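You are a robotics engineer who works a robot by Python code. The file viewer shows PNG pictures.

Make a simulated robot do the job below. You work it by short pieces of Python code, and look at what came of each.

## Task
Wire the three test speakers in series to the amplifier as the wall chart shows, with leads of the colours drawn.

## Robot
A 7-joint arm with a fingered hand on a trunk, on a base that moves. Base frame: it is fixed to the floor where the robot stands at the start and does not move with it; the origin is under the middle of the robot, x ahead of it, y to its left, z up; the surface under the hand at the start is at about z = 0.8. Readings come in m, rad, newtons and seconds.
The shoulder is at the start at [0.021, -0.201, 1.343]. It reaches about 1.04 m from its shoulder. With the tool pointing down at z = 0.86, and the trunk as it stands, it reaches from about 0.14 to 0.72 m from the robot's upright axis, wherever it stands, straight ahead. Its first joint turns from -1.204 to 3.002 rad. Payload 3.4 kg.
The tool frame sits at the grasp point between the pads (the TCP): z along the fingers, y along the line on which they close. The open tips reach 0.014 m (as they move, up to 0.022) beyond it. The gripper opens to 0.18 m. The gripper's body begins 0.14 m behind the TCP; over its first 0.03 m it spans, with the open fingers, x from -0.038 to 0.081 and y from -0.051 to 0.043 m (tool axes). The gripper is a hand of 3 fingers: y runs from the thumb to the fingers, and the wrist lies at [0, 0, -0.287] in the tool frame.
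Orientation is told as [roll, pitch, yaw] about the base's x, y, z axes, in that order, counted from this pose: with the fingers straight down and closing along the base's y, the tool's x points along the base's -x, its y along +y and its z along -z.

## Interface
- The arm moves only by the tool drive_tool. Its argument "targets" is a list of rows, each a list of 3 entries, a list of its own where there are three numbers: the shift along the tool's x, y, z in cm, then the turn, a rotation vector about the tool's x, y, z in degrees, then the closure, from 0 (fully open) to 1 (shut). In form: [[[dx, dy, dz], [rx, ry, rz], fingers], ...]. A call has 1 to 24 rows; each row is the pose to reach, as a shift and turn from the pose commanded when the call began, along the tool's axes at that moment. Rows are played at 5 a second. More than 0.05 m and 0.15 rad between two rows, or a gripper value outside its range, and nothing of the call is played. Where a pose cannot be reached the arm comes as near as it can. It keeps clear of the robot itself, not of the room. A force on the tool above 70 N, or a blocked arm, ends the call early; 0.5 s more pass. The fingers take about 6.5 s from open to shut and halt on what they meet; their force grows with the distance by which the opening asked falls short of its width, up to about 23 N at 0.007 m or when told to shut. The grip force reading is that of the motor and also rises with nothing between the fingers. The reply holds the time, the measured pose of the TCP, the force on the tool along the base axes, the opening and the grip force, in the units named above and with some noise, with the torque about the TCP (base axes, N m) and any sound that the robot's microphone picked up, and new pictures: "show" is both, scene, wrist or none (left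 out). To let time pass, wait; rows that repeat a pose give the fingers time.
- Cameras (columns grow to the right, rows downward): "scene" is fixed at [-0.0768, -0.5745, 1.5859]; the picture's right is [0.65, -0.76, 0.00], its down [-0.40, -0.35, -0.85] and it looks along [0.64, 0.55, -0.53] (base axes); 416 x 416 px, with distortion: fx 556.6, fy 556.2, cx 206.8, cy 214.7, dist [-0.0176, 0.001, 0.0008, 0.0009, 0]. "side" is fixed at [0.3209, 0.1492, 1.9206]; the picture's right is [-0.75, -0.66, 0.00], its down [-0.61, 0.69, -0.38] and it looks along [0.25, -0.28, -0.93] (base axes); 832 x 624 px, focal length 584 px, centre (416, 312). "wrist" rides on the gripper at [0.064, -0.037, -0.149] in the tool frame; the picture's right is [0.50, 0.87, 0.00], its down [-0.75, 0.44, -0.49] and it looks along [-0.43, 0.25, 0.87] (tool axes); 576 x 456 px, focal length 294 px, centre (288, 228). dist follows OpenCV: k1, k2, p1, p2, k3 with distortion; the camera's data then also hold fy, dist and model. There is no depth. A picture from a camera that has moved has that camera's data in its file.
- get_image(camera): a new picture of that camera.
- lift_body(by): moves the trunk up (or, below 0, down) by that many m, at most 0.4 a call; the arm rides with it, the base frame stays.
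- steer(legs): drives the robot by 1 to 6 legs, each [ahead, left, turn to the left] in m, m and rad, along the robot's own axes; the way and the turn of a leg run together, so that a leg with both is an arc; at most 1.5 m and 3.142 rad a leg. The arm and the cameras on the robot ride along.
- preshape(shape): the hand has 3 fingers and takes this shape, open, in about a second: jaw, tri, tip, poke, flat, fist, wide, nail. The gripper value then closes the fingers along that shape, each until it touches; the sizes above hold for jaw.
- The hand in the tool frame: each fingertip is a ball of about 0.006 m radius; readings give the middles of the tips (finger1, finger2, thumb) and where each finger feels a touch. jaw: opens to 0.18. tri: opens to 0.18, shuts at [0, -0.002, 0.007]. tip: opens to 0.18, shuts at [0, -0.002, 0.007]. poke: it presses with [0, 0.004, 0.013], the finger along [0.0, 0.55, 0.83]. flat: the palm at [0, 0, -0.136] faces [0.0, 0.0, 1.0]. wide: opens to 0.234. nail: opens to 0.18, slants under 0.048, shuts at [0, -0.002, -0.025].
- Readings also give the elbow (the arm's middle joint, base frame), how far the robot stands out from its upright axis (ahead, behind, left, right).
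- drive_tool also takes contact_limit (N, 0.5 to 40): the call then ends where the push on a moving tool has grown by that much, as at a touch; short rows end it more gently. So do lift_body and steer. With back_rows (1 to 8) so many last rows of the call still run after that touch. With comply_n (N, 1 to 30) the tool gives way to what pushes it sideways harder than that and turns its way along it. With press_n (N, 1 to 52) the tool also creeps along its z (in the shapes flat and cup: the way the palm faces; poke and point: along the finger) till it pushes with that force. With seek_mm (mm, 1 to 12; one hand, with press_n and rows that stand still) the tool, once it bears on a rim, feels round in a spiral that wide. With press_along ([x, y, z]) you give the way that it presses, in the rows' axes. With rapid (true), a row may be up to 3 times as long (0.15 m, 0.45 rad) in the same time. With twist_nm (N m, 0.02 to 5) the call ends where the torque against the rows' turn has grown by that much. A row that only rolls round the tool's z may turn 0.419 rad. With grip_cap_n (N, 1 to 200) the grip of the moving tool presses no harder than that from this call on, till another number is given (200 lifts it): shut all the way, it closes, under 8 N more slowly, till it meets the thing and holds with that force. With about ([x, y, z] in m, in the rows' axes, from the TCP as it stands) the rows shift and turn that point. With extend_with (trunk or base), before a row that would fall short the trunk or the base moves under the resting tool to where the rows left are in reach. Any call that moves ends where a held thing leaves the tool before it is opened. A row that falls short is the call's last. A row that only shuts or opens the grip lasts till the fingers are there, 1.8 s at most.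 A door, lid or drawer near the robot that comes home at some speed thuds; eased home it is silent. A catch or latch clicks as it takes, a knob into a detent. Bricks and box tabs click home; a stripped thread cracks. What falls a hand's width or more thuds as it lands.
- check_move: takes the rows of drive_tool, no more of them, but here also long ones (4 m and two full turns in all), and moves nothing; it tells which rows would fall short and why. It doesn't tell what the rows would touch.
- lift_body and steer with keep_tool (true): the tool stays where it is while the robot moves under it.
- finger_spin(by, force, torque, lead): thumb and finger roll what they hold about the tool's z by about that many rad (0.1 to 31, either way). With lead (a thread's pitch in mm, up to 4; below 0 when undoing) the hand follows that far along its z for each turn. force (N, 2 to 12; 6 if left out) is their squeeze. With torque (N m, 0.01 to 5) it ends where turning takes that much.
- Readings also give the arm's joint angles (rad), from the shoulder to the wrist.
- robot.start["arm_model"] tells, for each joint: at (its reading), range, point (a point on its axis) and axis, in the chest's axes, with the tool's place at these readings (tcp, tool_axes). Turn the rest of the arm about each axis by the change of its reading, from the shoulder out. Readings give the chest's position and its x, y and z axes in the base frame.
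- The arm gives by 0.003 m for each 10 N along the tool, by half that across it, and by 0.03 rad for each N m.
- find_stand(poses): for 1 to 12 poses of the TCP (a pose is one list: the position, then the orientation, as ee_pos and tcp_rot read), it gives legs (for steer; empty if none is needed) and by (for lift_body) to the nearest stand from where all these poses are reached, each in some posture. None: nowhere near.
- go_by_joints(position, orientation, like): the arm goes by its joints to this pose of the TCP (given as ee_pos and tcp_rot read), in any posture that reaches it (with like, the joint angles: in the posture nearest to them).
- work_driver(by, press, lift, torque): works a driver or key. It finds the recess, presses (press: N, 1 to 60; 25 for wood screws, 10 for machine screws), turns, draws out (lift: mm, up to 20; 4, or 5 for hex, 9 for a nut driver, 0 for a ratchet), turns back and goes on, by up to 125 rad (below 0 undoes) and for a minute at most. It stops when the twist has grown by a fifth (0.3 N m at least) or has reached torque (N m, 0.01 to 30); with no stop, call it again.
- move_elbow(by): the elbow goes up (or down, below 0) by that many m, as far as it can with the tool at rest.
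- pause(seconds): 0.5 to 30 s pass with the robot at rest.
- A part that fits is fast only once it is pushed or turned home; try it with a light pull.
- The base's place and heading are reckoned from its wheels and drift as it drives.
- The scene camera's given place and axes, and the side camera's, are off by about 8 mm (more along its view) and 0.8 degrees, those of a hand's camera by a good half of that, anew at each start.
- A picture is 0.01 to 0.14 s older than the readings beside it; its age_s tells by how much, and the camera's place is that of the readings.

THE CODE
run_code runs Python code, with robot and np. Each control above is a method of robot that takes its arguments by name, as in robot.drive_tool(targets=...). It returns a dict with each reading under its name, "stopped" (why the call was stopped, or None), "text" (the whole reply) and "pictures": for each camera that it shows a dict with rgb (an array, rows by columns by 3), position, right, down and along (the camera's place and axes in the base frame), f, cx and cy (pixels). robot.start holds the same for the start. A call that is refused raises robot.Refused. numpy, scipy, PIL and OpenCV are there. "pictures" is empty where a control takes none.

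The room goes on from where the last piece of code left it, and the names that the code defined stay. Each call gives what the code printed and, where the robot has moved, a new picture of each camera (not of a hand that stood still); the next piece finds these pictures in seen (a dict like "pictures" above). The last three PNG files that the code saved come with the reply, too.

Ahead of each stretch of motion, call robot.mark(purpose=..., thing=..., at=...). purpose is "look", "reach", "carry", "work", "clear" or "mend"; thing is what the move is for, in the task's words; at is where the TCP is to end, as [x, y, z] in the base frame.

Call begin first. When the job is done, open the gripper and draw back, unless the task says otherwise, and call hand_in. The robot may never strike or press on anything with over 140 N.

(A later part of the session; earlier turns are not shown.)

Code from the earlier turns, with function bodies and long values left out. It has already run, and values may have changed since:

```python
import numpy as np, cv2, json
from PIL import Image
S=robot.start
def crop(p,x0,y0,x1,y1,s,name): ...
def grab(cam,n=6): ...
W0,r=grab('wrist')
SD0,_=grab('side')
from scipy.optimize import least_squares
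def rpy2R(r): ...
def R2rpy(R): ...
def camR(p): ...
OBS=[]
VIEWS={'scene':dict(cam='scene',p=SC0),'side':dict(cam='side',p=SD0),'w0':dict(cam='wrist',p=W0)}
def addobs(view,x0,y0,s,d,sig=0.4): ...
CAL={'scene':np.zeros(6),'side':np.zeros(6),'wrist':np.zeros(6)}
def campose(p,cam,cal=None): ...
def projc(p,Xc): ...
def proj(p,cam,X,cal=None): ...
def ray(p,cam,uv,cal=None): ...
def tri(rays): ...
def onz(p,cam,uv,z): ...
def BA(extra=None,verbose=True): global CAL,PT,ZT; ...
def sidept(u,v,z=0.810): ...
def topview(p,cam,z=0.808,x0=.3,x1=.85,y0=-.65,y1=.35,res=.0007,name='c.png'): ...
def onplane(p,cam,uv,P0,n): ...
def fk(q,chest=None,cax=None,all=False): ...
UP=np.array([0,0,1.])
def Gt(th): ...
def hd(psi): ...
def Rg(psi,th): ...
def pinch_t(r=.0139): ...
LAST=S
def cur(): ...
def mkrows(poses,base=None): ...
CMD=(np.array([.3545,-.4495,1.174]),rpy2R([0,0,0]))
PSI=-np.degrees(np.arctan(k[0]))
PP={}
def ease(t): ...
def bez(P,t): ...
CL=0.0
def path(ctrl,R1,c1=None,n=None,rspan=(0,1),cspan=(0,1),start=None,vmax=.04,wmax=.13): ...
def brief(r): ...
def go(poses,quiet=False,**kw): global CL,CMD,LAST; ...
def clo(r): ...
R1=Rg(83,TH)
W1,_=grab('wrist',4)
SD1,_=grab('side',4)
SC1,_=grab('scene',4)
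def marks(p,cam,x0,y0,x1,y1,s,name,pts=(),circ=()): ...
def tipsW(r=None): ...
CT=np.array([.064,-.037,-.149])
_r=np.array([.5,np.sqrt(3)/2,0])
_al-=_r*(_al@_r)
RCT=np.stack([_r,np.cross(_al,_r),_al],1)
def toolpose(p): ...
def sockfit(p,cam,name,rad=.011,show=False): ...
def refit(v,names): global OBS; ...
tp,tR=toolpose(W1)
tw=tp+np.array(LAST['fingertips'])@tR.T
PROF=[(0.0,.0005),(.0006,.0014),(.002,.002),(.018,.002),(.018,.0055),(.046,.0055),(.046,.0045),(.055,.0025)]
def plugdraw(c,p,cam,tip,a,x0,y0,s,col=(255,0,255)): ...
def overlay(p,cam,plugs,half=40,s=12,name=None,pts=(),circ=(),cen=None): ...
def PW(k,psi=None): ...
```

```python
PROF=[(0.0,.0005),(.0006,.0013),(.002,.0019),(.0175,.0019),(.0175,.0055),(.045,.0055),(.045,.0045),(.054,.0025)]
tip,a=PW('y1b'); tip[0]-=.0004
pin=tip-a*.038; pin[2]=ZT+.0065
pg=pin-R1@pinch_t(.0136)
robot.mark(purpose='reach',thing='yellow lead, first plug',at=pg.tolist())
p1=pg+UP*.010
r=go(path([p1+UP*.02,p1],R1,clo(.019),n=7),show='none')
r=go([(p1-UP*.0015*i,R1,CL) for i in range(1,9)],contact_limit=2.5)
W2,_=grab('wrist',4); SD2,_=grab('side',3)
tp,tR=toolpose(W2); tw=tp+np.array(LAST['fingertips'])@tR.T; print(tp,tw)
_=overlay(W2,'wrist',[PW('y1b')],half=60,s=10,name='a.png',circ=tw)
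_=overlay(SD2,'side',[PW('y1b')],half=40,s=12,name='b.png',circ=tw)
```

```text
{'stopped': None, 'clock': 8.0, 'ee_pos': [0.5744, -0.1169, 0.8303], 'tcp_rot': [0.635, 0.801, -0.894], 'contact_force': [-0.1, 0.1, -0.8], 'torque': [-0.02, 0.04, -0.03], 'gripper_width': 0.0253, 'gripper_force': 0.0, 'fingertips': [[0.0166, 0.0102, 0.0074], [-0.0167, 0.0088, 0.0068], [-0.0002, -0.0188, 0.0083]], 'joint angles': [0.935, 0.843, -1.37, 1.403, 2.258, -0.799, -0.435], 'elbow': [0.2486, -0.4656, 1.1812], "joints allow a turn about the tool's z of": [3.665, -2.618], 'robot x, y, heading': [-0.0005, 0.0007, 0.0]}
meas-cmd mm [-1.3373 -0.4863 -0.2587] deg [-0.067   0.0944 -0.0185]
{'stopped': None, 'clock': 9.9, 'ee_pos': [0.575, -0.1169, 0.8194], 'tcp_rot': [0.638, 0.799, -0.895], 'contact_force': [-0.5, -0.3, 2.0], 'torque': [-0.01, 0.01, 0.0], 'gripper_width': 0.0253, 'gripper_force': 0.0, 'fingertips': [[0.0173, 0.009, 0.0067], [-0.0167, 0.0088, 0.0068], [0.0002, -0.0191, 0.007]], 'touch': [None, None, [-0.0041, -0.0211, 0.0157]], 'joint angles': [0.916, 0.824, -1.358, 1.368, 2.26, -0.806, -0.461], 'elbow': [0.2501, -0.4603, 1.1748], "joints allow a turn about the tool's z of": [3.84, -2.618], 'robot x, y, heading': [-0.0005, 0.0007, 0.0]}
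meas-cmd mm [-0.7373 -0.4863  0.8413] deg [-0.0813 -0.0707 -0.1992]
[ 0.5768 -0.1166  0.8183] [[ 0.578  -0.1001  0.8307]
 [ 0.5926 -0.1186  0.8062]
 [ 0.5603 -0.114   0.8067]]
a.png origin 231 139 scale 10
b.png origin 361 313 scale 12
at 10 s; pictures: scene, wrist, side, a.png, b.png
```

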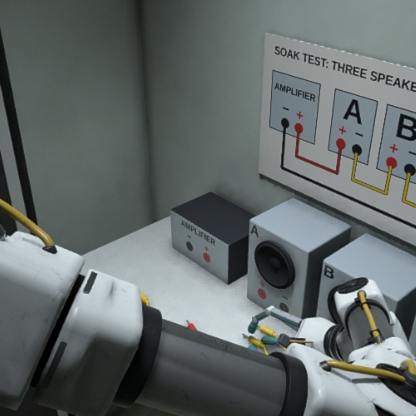

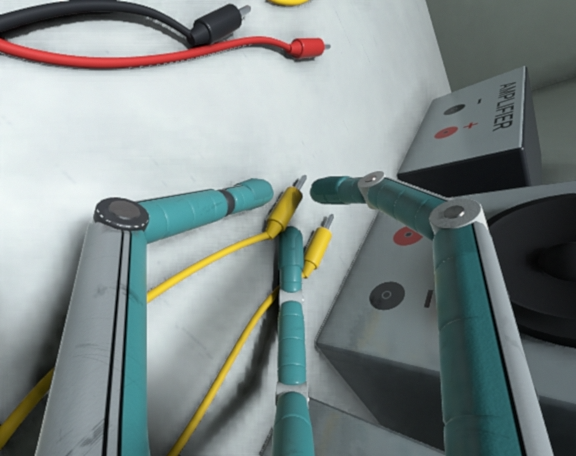

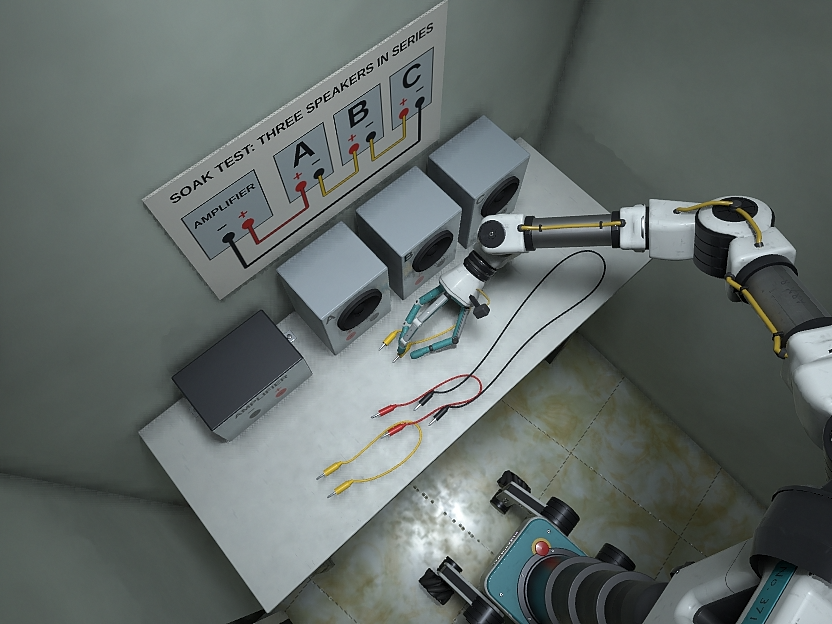

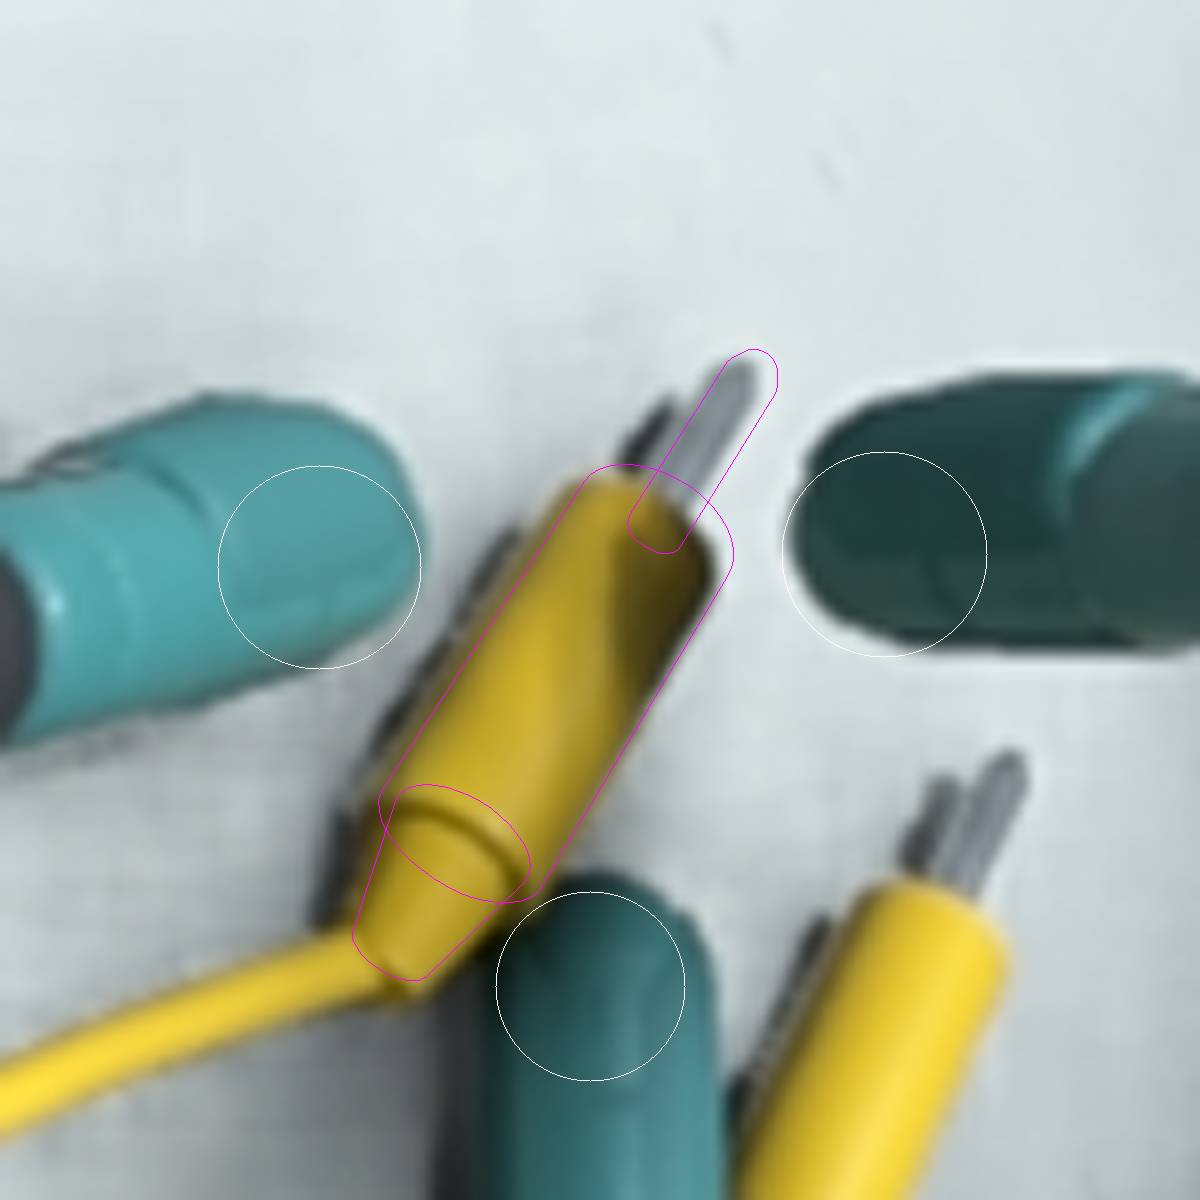

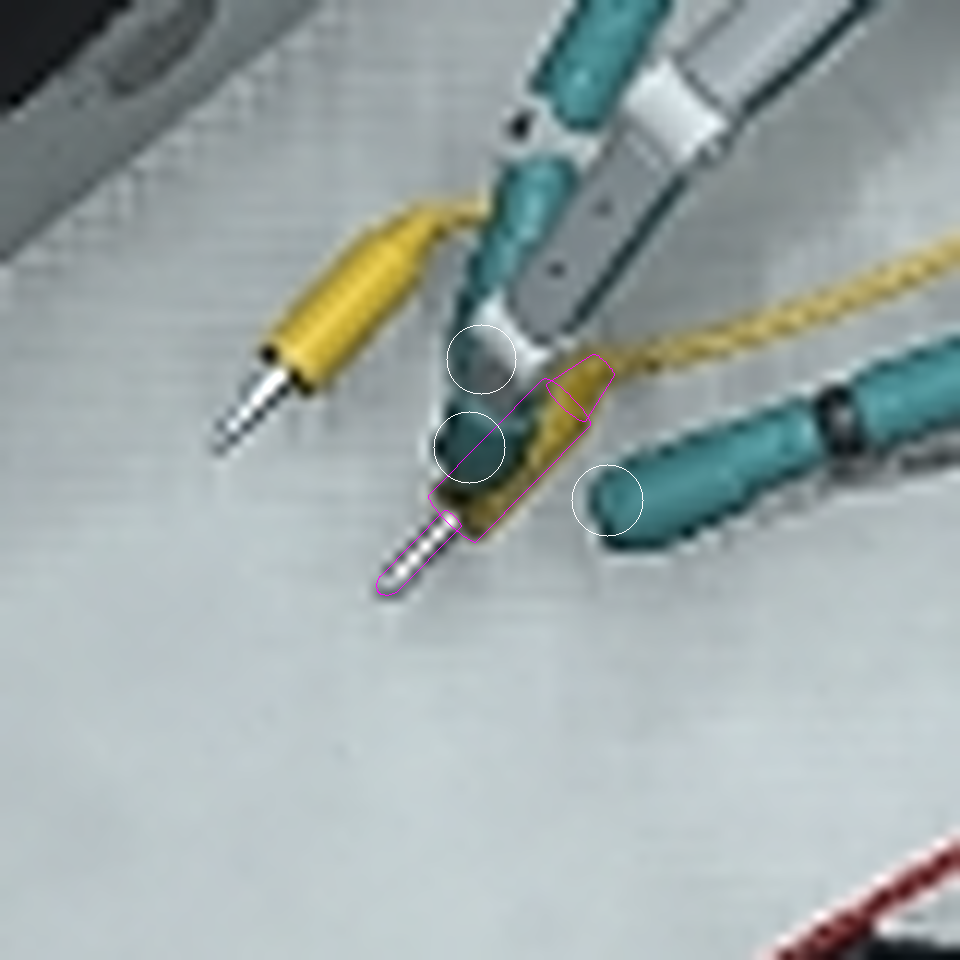

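```python
VIEWS['w2']=dict(cam='wrist',p=W2)
addobs('w2',231,139,10,{'y1b':(744,362),'y1a':(1016,750)})
refit('w2',['A+','A-','amp+','amp-'])
addobs('w2',0,0,1,{'ka':(250,7),'ra':(330,46.5),'A_fbR':(316,343),'amp_ftL':(526.5,66),'amp_ftR':(527,147),'amp_fbR':(396.5,162)},.8)
from scipy.sparse import lil_matrix
FOBS=[] # fingertips in tool frame vs wrist pixels
def rt(r): return np.array([[.866*r,.5*r,.007],[-.866*r,.5*r,.007],[0,-r,.007]])
for X,uv in zip(rt(.019),[(897,522),(604,972),(322,530)]): FOBS.append((X,np.array([231,139])+np.array(uv)/10))
for X,uv in zip(rt(.022),[(945,268),(645,725),(343,268)]): FOBS.append((X,np.array([220,160])+np.array(uv)/9))
PTOOL=dict(position=CT,right=RCT[:,0],down=RCT[:,1],along=RCT[:,2],f=293.8,cx=288.,cy=228.)
SOCKS=('amp-','amp+','A+','A-','B+','B-','C+','C-')
PRI=[] # (name, direction, value, sigma)
def BA(verbose=True,zt0=.8002):
    global CAL,PT,ZT,DV,PSI
    names=sorted({o[1] for o in OBS if sum(q[1]==o[1] for q in OBS)>=2})
    X0=np.array([PT[n] if n in PT else tri([ray(VIEWS[o[0]]['p'],VIEWS[o[0]]['cam'],o[2:4]) for o in OBS if o[1]==n]) for n in names])
    ix={n:i for i,n in enumerate(names)}; wv=[v for v in VIEWS if VIEWS[v]['cam']=='wrist']; nw=len(wv)
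    byv={v:[o for o in OBS if o[0]==v and o[1] in ix] for v in VIEWS}
    pre={v:([ix[o[1]] for o in os],np.array([o[2:4] for o in os]),np.array([o[4] for o in os])[:,None]) for v,os in byv.items() if os}
    def un(x): return {'scene':x[0:6],'side':x[6:12],'wrist':x[12:18]},x[18],x[19:21],dict(zip(wv,x[21:21+6*nw].reshape(-1,6))),x[21+6*nw:].reshape(-1,3)
    def f(x):
        cal,zt,pl,dv,X=un(x); r=[]
        for v,(ii,uv0,sg) in pre.items():
            c=cal if v not in dv else {'wrist':cal['wrist']+dv[v]}
            r+=list(((proj(VIEWS[v]['p'],VIEWS[v]['cam'],X[ii],c)-uv0)/sg).ravel())
        for v in dv: r+=list(dv[v][:3]/.0006)+list(dv[v][3:]/.0012)
        r+=list(((proj(PTOOL,'wrist',np.array([q[0] for q in FOBS]),cal)-np.array([q[1] for q in FOBS]))/2.).ravel())
        for c,k in(('scene',1),('side',1),('wrist',.55)):
            r+=list(cal[c][:3]/(k*np.array([.006,.006,.012])))+list(cal[c][3:]/(k*.011))
        r.append((zt-zt0)/.0005)
        for n in names:
            if '_fb' in n:
                r.append((X[ix[n],2]-zt)/.0007)
                m=n.replace('_fb','_ft')
                if m in ix: r+=list((X[ix[n],:2]-X[ix[m],:2])/.001)
            if n in PP: r.append((X[ix[n],2]-zt-.0055)/.0005)
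            if n in SOCKS: r.append((X[ix[n]]@hd(np.degrees(pl[0]))-pl[1])/.0003)
        tops=[X[ix[n],2] for n in names if n[0] in 'ABC' and len(n)==5 and n[3]=='t']
        r+=list((np.array(tops)-np.mean(tops))/.0007)
        so=[X[ix[n],2] for n in SOCKS]
        r+=list((np.array(so)-np.mean(so))/.0002)
        return np.array(r)
    x0=np.r_[CAL['scene'],CAL['side'],CAL['wrist'],ZT,np.radians(PSI),PT['B-']@hd(PSI),np.zeros(6*nw),X0.ravel()]
    s=least_squares(f,x0,loss='soft_l1',f_scale=2,x_scale=.001,max_nfev=25)
    CAL,ZT,pl,DV,X=un(s.x); PT={n:X[i] for n,i in ix.items()}; PSI=np.degrees(pl[0])
    if verbose:
        print('rms',np.sqrt(np.mean(s.fun**2)),'ZT',ZT,'PSI',PSI,pl[1]); print(CAL); print({k:(v*1000).round(1).tolist() for k,v in DV.items()})
        print({n:PT[n].round(4).tolist() for n in PT if '_' not in n})
    return s
s=BA()
def fixview(v):
    p=dict(VIEWS[v]['p']); t,R=campose(p,'wrist',{'wrist':DV[v]}); p.update(position=t,right=R[:,0],down=R[:,1],along=R[:,2]); return p
Wf=fixview('w2'); tp,tR=toolpose(Wf); tw=tp+rt(.019)@tR.T
_=overlay(Wf,'wrist',[PW('y1b'),PW('y1a')],half=60,s=10,name='a.png',circ=tw)
_=overlay(SD2,'side',[PW('y1b')],half=40,s=12,name='b.png',circ=tw)
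tip,a=PW('y1b'); d=tp+tR@pinch_t(.0136)-tip; print('pinch rel tip',d@a,d@np.cross(UP,a),d[2])
```

```text
w2 A+ [408.4087 235.1028] 0.0119 59 [-0.0057 -0.0492 -0.3627]
w2 A- [386.6504 295.3714] 0.0119 90 [ 0.0168  0.144  -0.3233]
w2 amp+ [445.88   132.5706] 0.0119 66 [ 0.0654  0.5608 -0.3741]
w2 amp- [454.1516 109.6808] 0.0117 55 [ 0.0712  0.6104 -0.4336]
rms 0.9938439921615384 ZT 0.8001727508707128 PSI -6.755494666979602 0.6713893192958267
{'scene': array([ 0.0037, -0.0002,  0.0231,  0.0083, -0.0186,  0.0036]), 'side': array([-0.0046,  0.0027,  0.0061, -0.0044,  0.0041, -0.0015]), 'wrist': array([-0.0015, -0.0006,  0.0003, -0.0013, -0.0034,  0.0039])}
{'w0': [-0.1, -0.2, -0.0, 0.7, 1.0, 1.1], 'w1': [-0.0, -0.1, 0.1, -0.1, -0.5, -0.3], 'w2': [0.2, 0.0, -0.1, -0.5, -0.5, -0.6]}
{'A+': [0.6697, -0.0547, 0.8384], 'A-': [0.6626, -0.1141, 0.8385], 'B+': [0.6484, -0.233, 0.8385], 'B-': [0.6414, -0.2925, 0.8384], 'C+': [0.6273, -0.4118, 0.8385], 'C-': [0.6203, -0.4711, 0.8385], 'amp+': [0.6897, 0.1143, 0.8385], 'amp-': [0.6966, 0.1738, 0.8385], 'ka': [0.4854, -0.0316, 0.8057], 'kb': [0.4452, -0.0288, 0.8056], 'ra': [0.537, 0.033, 0.8055], 'rb': [0.4971, 0.0494, 0.8056], 'y1a': [0.6186, -0.076, 0.8054], 'y1b': [0.5799, -0.0758, 0.8055], 'y2a': [0.5347, 0.1823, 0.8056], 'y2b': [0.4972, 0.1922, 0.8056]}
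a.png origin 229 140 scale 10
b.png origin 361 313 scale 12
pinch rel tip -0.03894232748202526 0.0017808456439738188 0.00318858855142512
at 10 s; pictures: a.png, b.png
```

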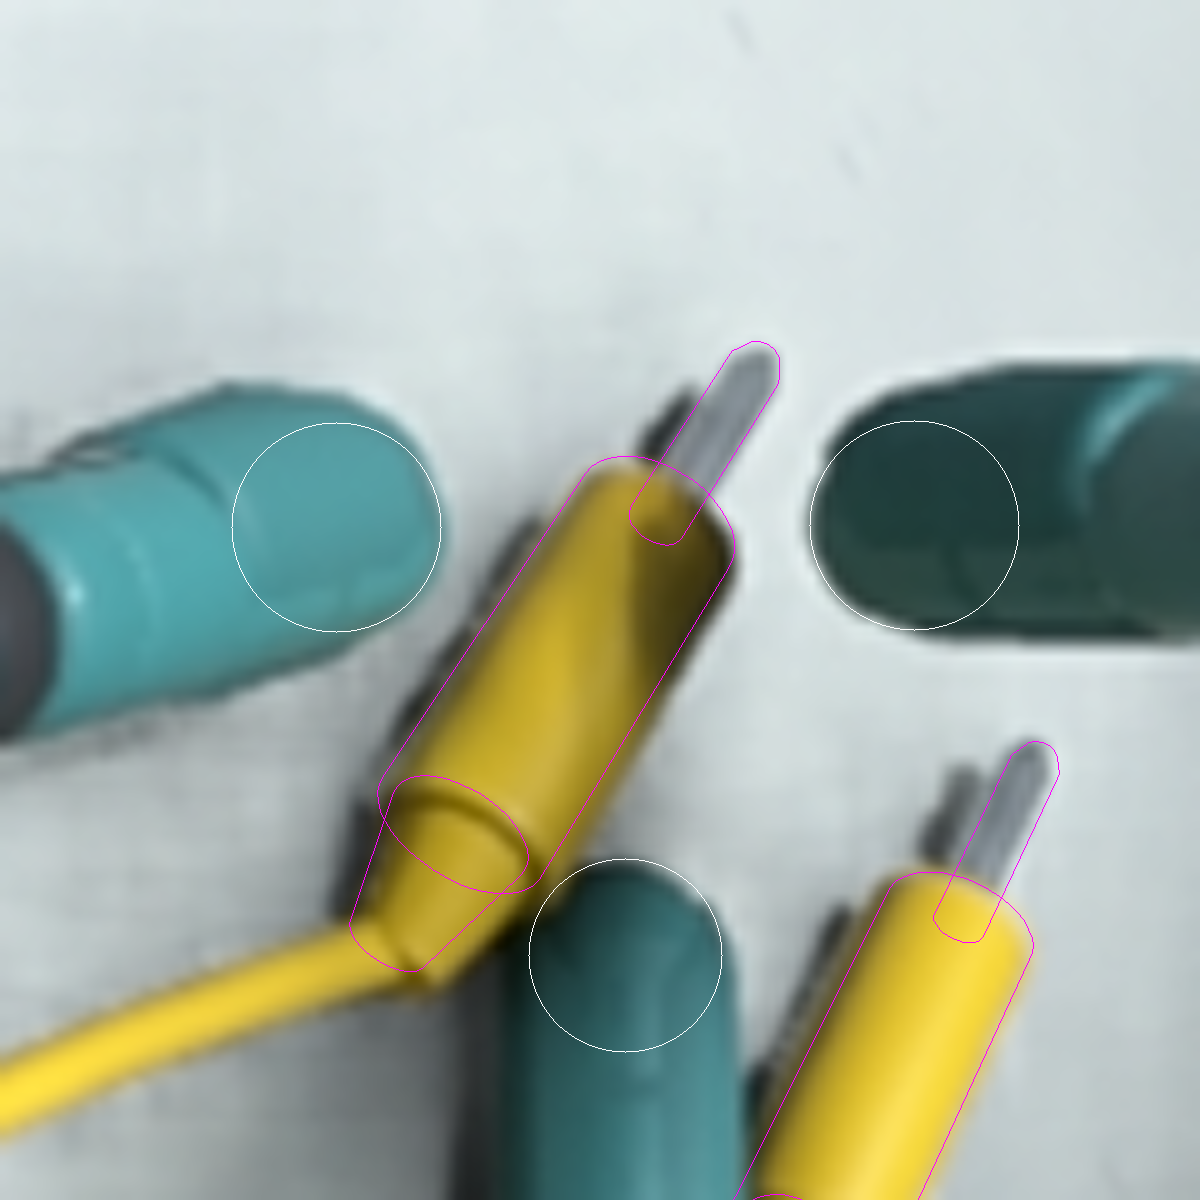

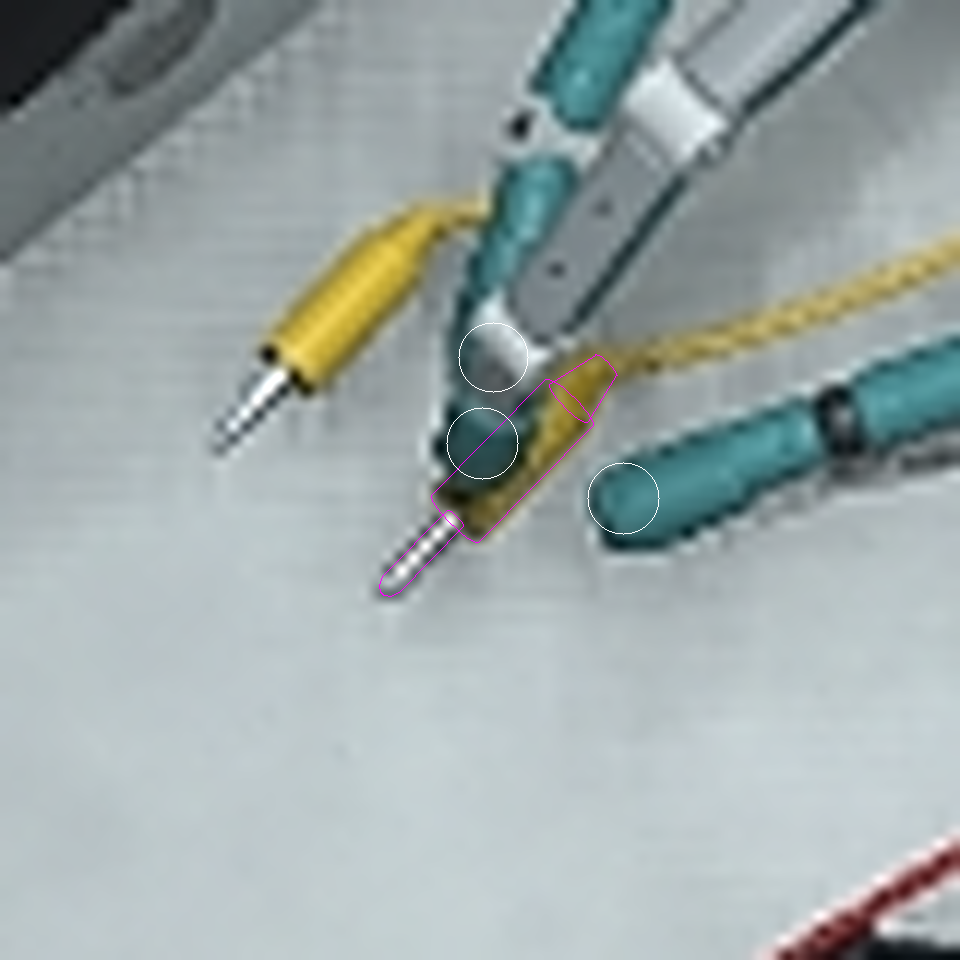

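```python
PROF=[(0.0,.0005),(.0006,.0013),(.002,.0019),(.018,.0019),(.018,.0055),(.046,.0055),(.046,.0045),(.054,.0025)]
p0=CMD[0].copy(); d=np.array([.0022,.0006,0])
rows=[(p0+d*.6-UP*.0005,R1,clo(.017)),(p0+d-UP*.0015,R1,clo(.015)),(p0+d-UP*.0022,R1,clo(.015)),(p0+d-UP*.0022,R1,1),(p0+d-UP*.0022,R1,1),(p0+d-UP*.0022,R1,1)]
r=go(rows,grip_cap_n=14)
def look(cen=None,plugs=(),half=60,s=10,side=True):
    global WW,SS,TP,TR
    WW,_=grab('wrist',4); SS,_=grab('side',4)
    TP,TR=toolpose(WW); tw=TP+np.array(LAST['fingertips'])@TR.T; ft=np.array(LAST['fingertips'])
    print('tcp',TP,'radii',np.hypot(ft[:,0],ft[:,1]).round(4),'tips z',tw[:,2])
    c=TP+TR@np.array([0,0,.012]) if cen is None else cen
    overlay(WW,'wrist',list(plugs),half=half,s=s,name='a.png',circ=tw,cen=c)
    if side: overlay(SS,'side',list(plugs),half=35,s=12,name='b.png',circ=tw,cen=c)
look()
```

```text
{'stopped': None, 'clock': 11.8, 'ee_pos': [0.5775, -0.1165, 0.8172], 'tcp_rot': [0.638, 0.8, -0.896], 'contact_force': [1.5, -1.0, 3.2], 'mean force': [-0.48, -0.63, 3.26], 'torque': [0.0, -0.03, 0.0], 'gripper_width': 0.0095, 'gripper_force': 7.0, 'fingertips': [[0.0103, 0.0047, 0.0081], [-0.0042, 0.007, 0.0067], [-0.0001, -0.0138, 0.0071]], 'touch': [None, [-0.0054, 0.0034, 0.0101], None], 'joint angles': [0.915, 0.813, -1.353, 1.353, 2.26, -0.81, -0.466], 'elbow': [0.2516, -0.4586, 1.1706], "joints allow a turn about the tool's z of": [3.84, -2.618], 'robot x, y, heading': [-0.0005, 0.0007, 0.0]}
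meas-cmd mm [-0.4373 -0.6863  0.8413] deg [-0.0366 -0.0347 -0.2565]
tcp [ 0.5792 -0.1171  0.8169] radii [0.0113 0.0082 0.0138] tips z [0.8217 0.813  0.8071]
a.png origin 231 144 scale 10
b.png origin 368 315 scale 12
at 12 s; pictures: scene, wrist, side, a.png, b.png
```

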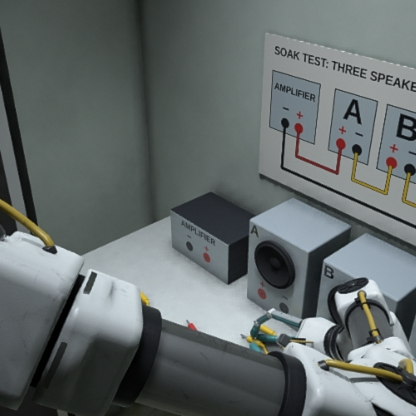

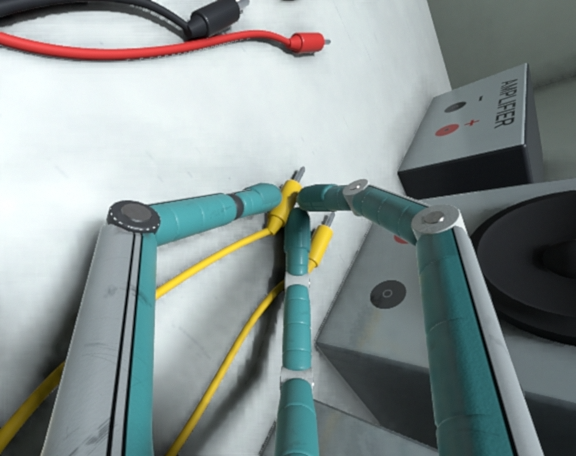

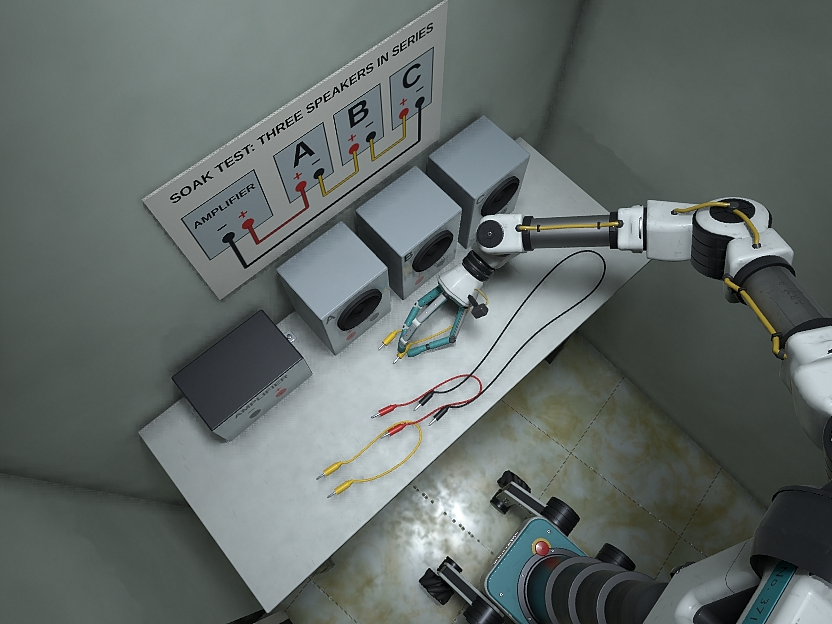

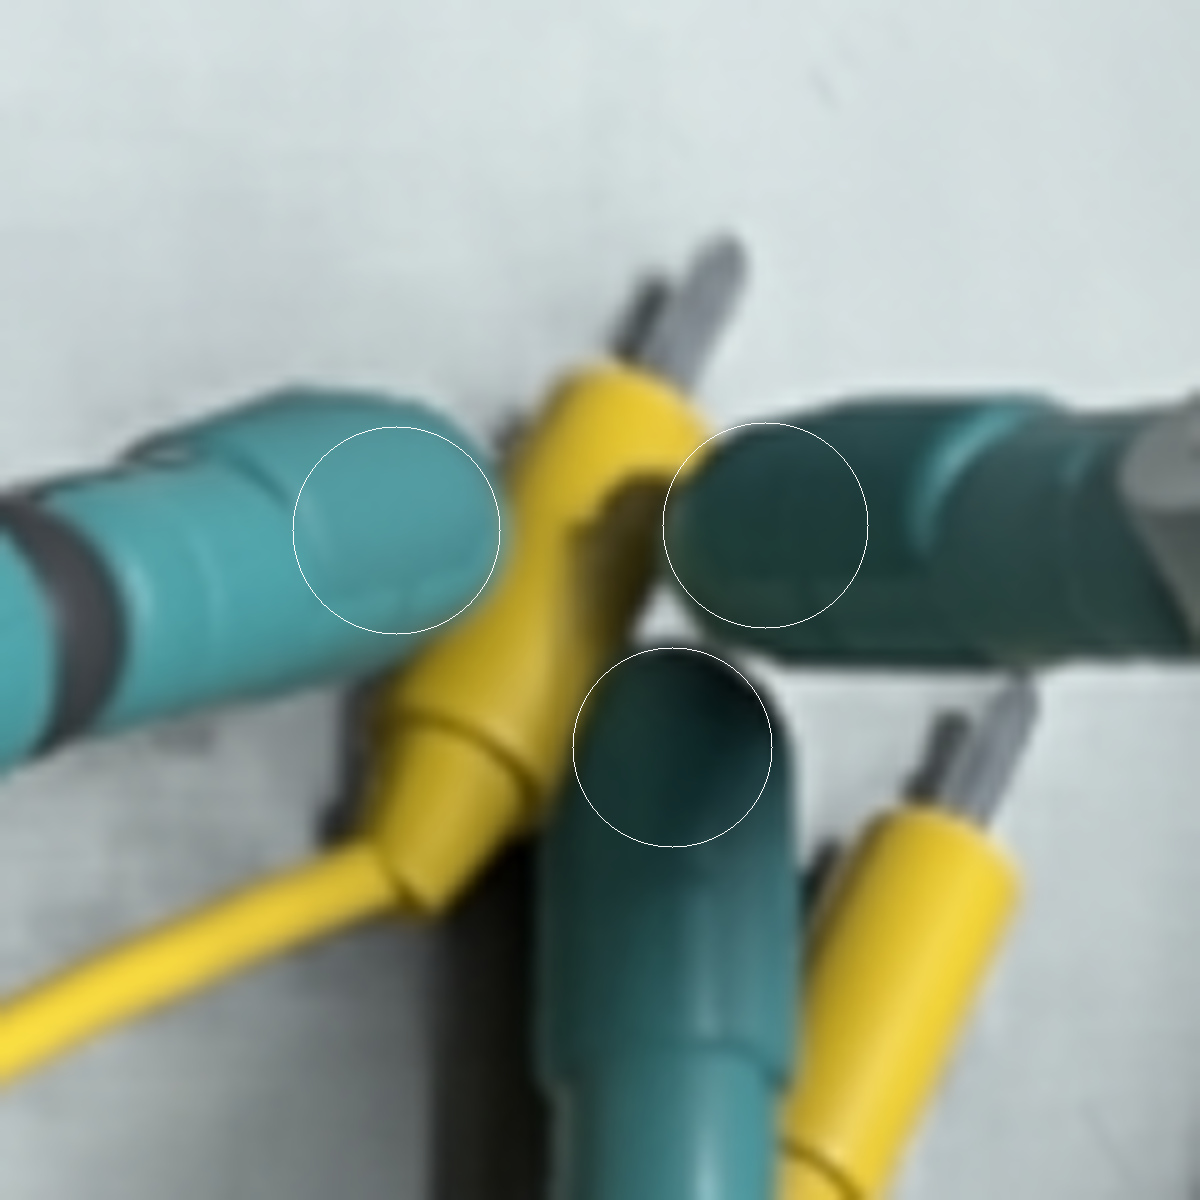

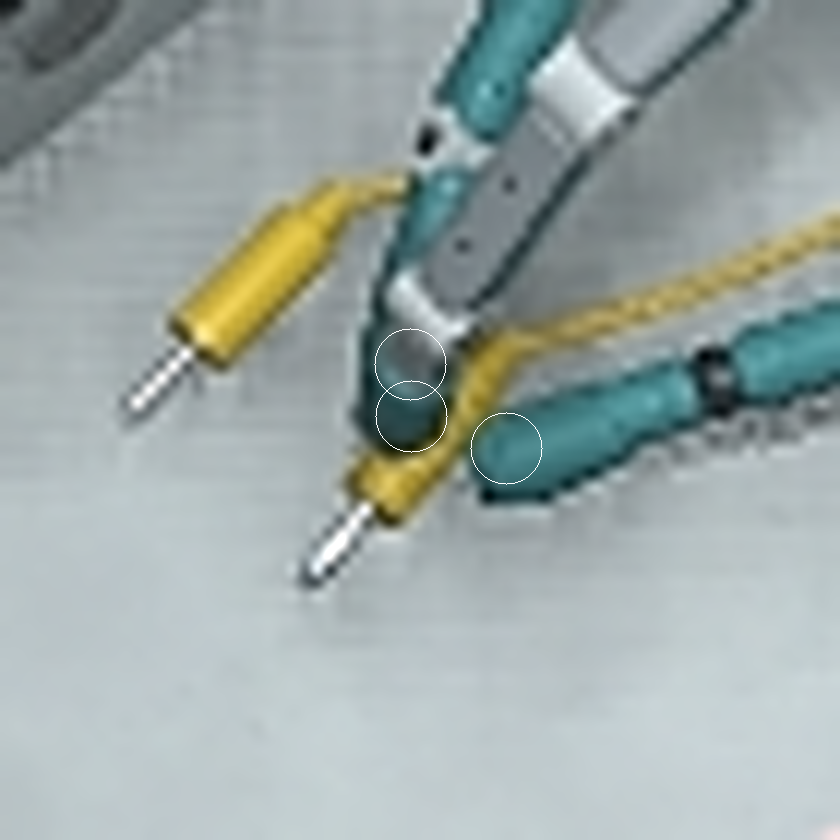

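```python
def dirv(psi,pit): return np.cos(np.radians(pit))*hd(psi)+np.sin(np.radians(pit))*UP
def fitplug(obs,x0,pri=None):
    # obs: (p,cam,dist from tip,uv,sigma)
    def f(x):
        a=dirv(x[3],x[4]); r=[]
        for p,cam,d,uv,sg in obs: r+=list((proj(p,cam,x[:3]-a*d)-uv)/sg)
        if pri: r+=list(pri(x[:3],a))
        return np.array(r)
    s=least_squares(f,x0,x_scale=[.001]*3+[1,1]); return s.x,s.fun
U=lambda x0,y0,s,u,v: np.array([x0+u/s,y0+v/s])
x,res=fitplug([(WW,'wrist',.002,U(231,144,10,717,268),.5),(WW,'wrist',.054,U(231,144,10,410,878),.7),(WW,'wrist',.046,U(231,144,10,462,775),1),(SS,'side',.002,U(368,315,12,316,572),.5),(SS,'side',.018,U(368,315,12,372,505),.5)],[.58,-.075,.8057,90,0],lambda t,a:[((t-a*.03)[2]-.8057)/.001])
print(x,res); a=dirv(*x[3:]); l=np.cross(UP,a)
tw=TP+np.array(LAST['fingertips'])@TR.T
print((tw-x[:3])@np.stack([a,l,UP],1)*1000)
print((TP+TR@np.array(LAST['touch'][1])-x[:3])@np.stack([a,l,UP],1)*1000)
print(LAST['text'])
look(plugs=[(x[:3],a)])
crop(WW,60,140,500,456,3,'c.png')
```

```text
[ 0.5779 -0.0749  0.8048 92.9773 -2.0643] [-0.2467 -0.2831 -0.1525  0.1599  0.0439 -0.2696 -0.8435  0.0485 -0.0024 -1.0602  0.223 ]
[[-29.7375  -0.2899  16.8488]
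 [-38.499   -8.047    8.1989]
 [-38.1833  12.3025   2.2864]]
[-36.6981  -5.7913   3.9389]
clock: 11.8
ee_pos: [0.5775, -0.1165, 0.8172]
tcp_rot: [0.638, 0.8, -0.896]
contact_force: [1.5, -1.0, 3.2]
mean force: [-0.48, -0.63, 3.26]
torque: [0.0, -0.03, 0.0]
gripper_width: 0.0095
gripper_force: 7.0
shape: jaw
fingertips: [[0.0103, 0.0047, 0.0081], [-0.0042, 0.007, 0.0067], [-0.0001, -0.0138, 0.0071]]
touch: [-, [-0.0054, 0.0034, 0.0101], -]
joint angles: [0.915, 0.813, -1.353, 1.353, 2.26, -0.81, -0.466]
elbow: [0.2516, -0.4586, 1.1706]
joints allow a turn about the tool's z of: [3.84, -2.618]
trunk travel left (down, up): [-0.449, 0.093]
robot x, y, heading: [-0.0005, 0.0007, 0.0]
stands out: [0.628, 0.256, 0.239, 0.542]
chest position: [0.0056, -0.006, 1.3423]
chest axes: [[1.0, 0.0, -0.0074], [0.0, 1.0, 0.0048], [0.0074, -0.0048, 1.0]]
tcp [ 0.5792 -0.1171  0.8169] radii [0.0113 0.0082 0.0138] tips z [0.8217 0.813  0.8071]
a.png origin 231 144 scale 10
b.png origin 368 315 scale 12
at 12 s; pictures: a.png, b.png, c.png
```

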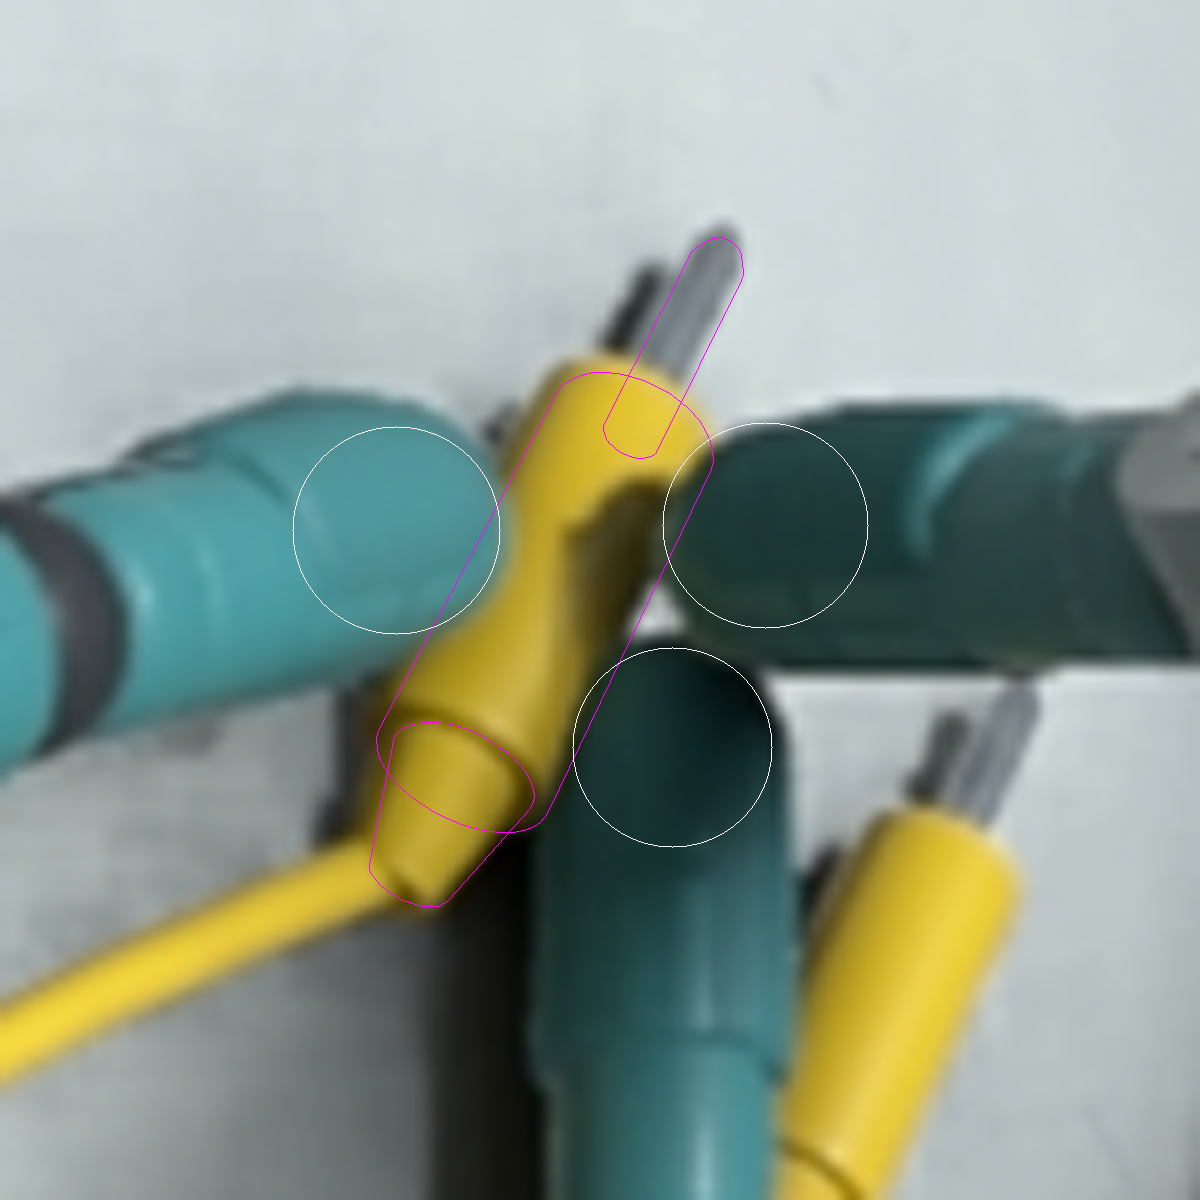

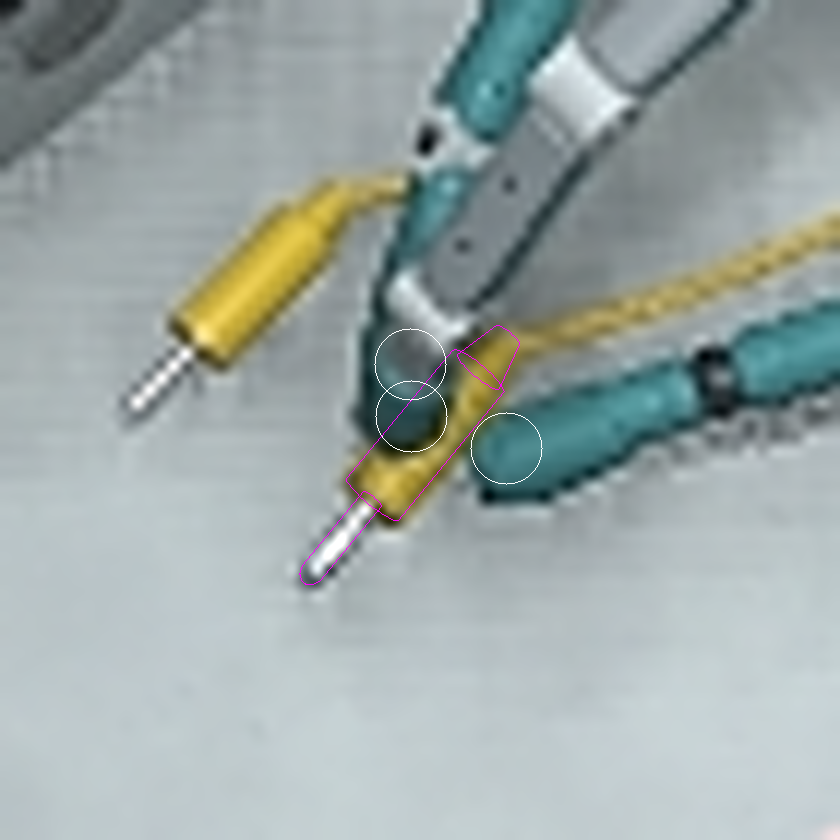

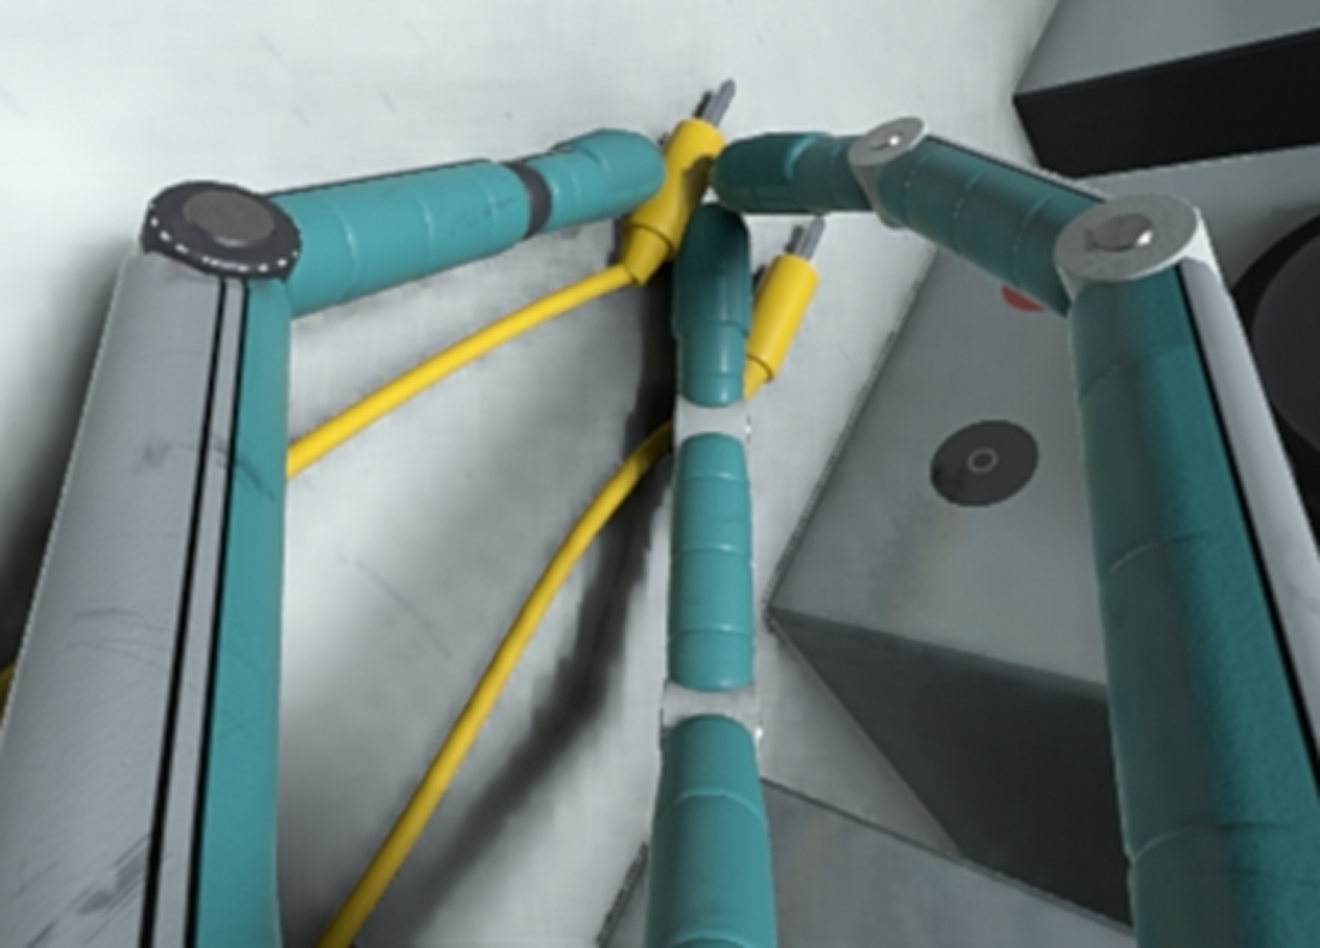

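```python
r=robot.pause(seconds=.5); LAST=r; brief(r)
look(plugs=[(x[:3],a)])
```

```text
{'stopped': None, 'clock': 12.4, 'ee_pos': [0.5764, -0.1156, 0.8177], 'tcp_rot': [0.636, 0.801, -0.893], 'contact_force': [-0.8, -0.3, 4.0], 'mean force': [-0.33, 0.02, 3.43], 'torque': [0.05, 0.02, -0.02], 'gripper_width': 0.0073, 'gripper_force': 0.1, 'fingertips': [[0.003, -0.0006, 0.0045], [0.0008, 0.0069, 0.0053], [0.0003, -0.0073, 0.0062]], 'joint angles': [0.915, 0.815, -1.354, 1.354, 2.26, -0.812, -0.466], 'elbow': [0.2516, -0.4586, 1.1706], 'robot x, y, heading': [-0.0005, 0.0007, 0.0]}
tcp [ 0.5773 -0.1161  0.8152] radii [0.0031 0.0069 0.0073] tips z [0.8146 0.8157 0.8089]
a.png origin 231 144 scale 10
b.png origin 368 316 scale 12
at 12 s; pictures: scene, wrist, side, a.png, b.png
```

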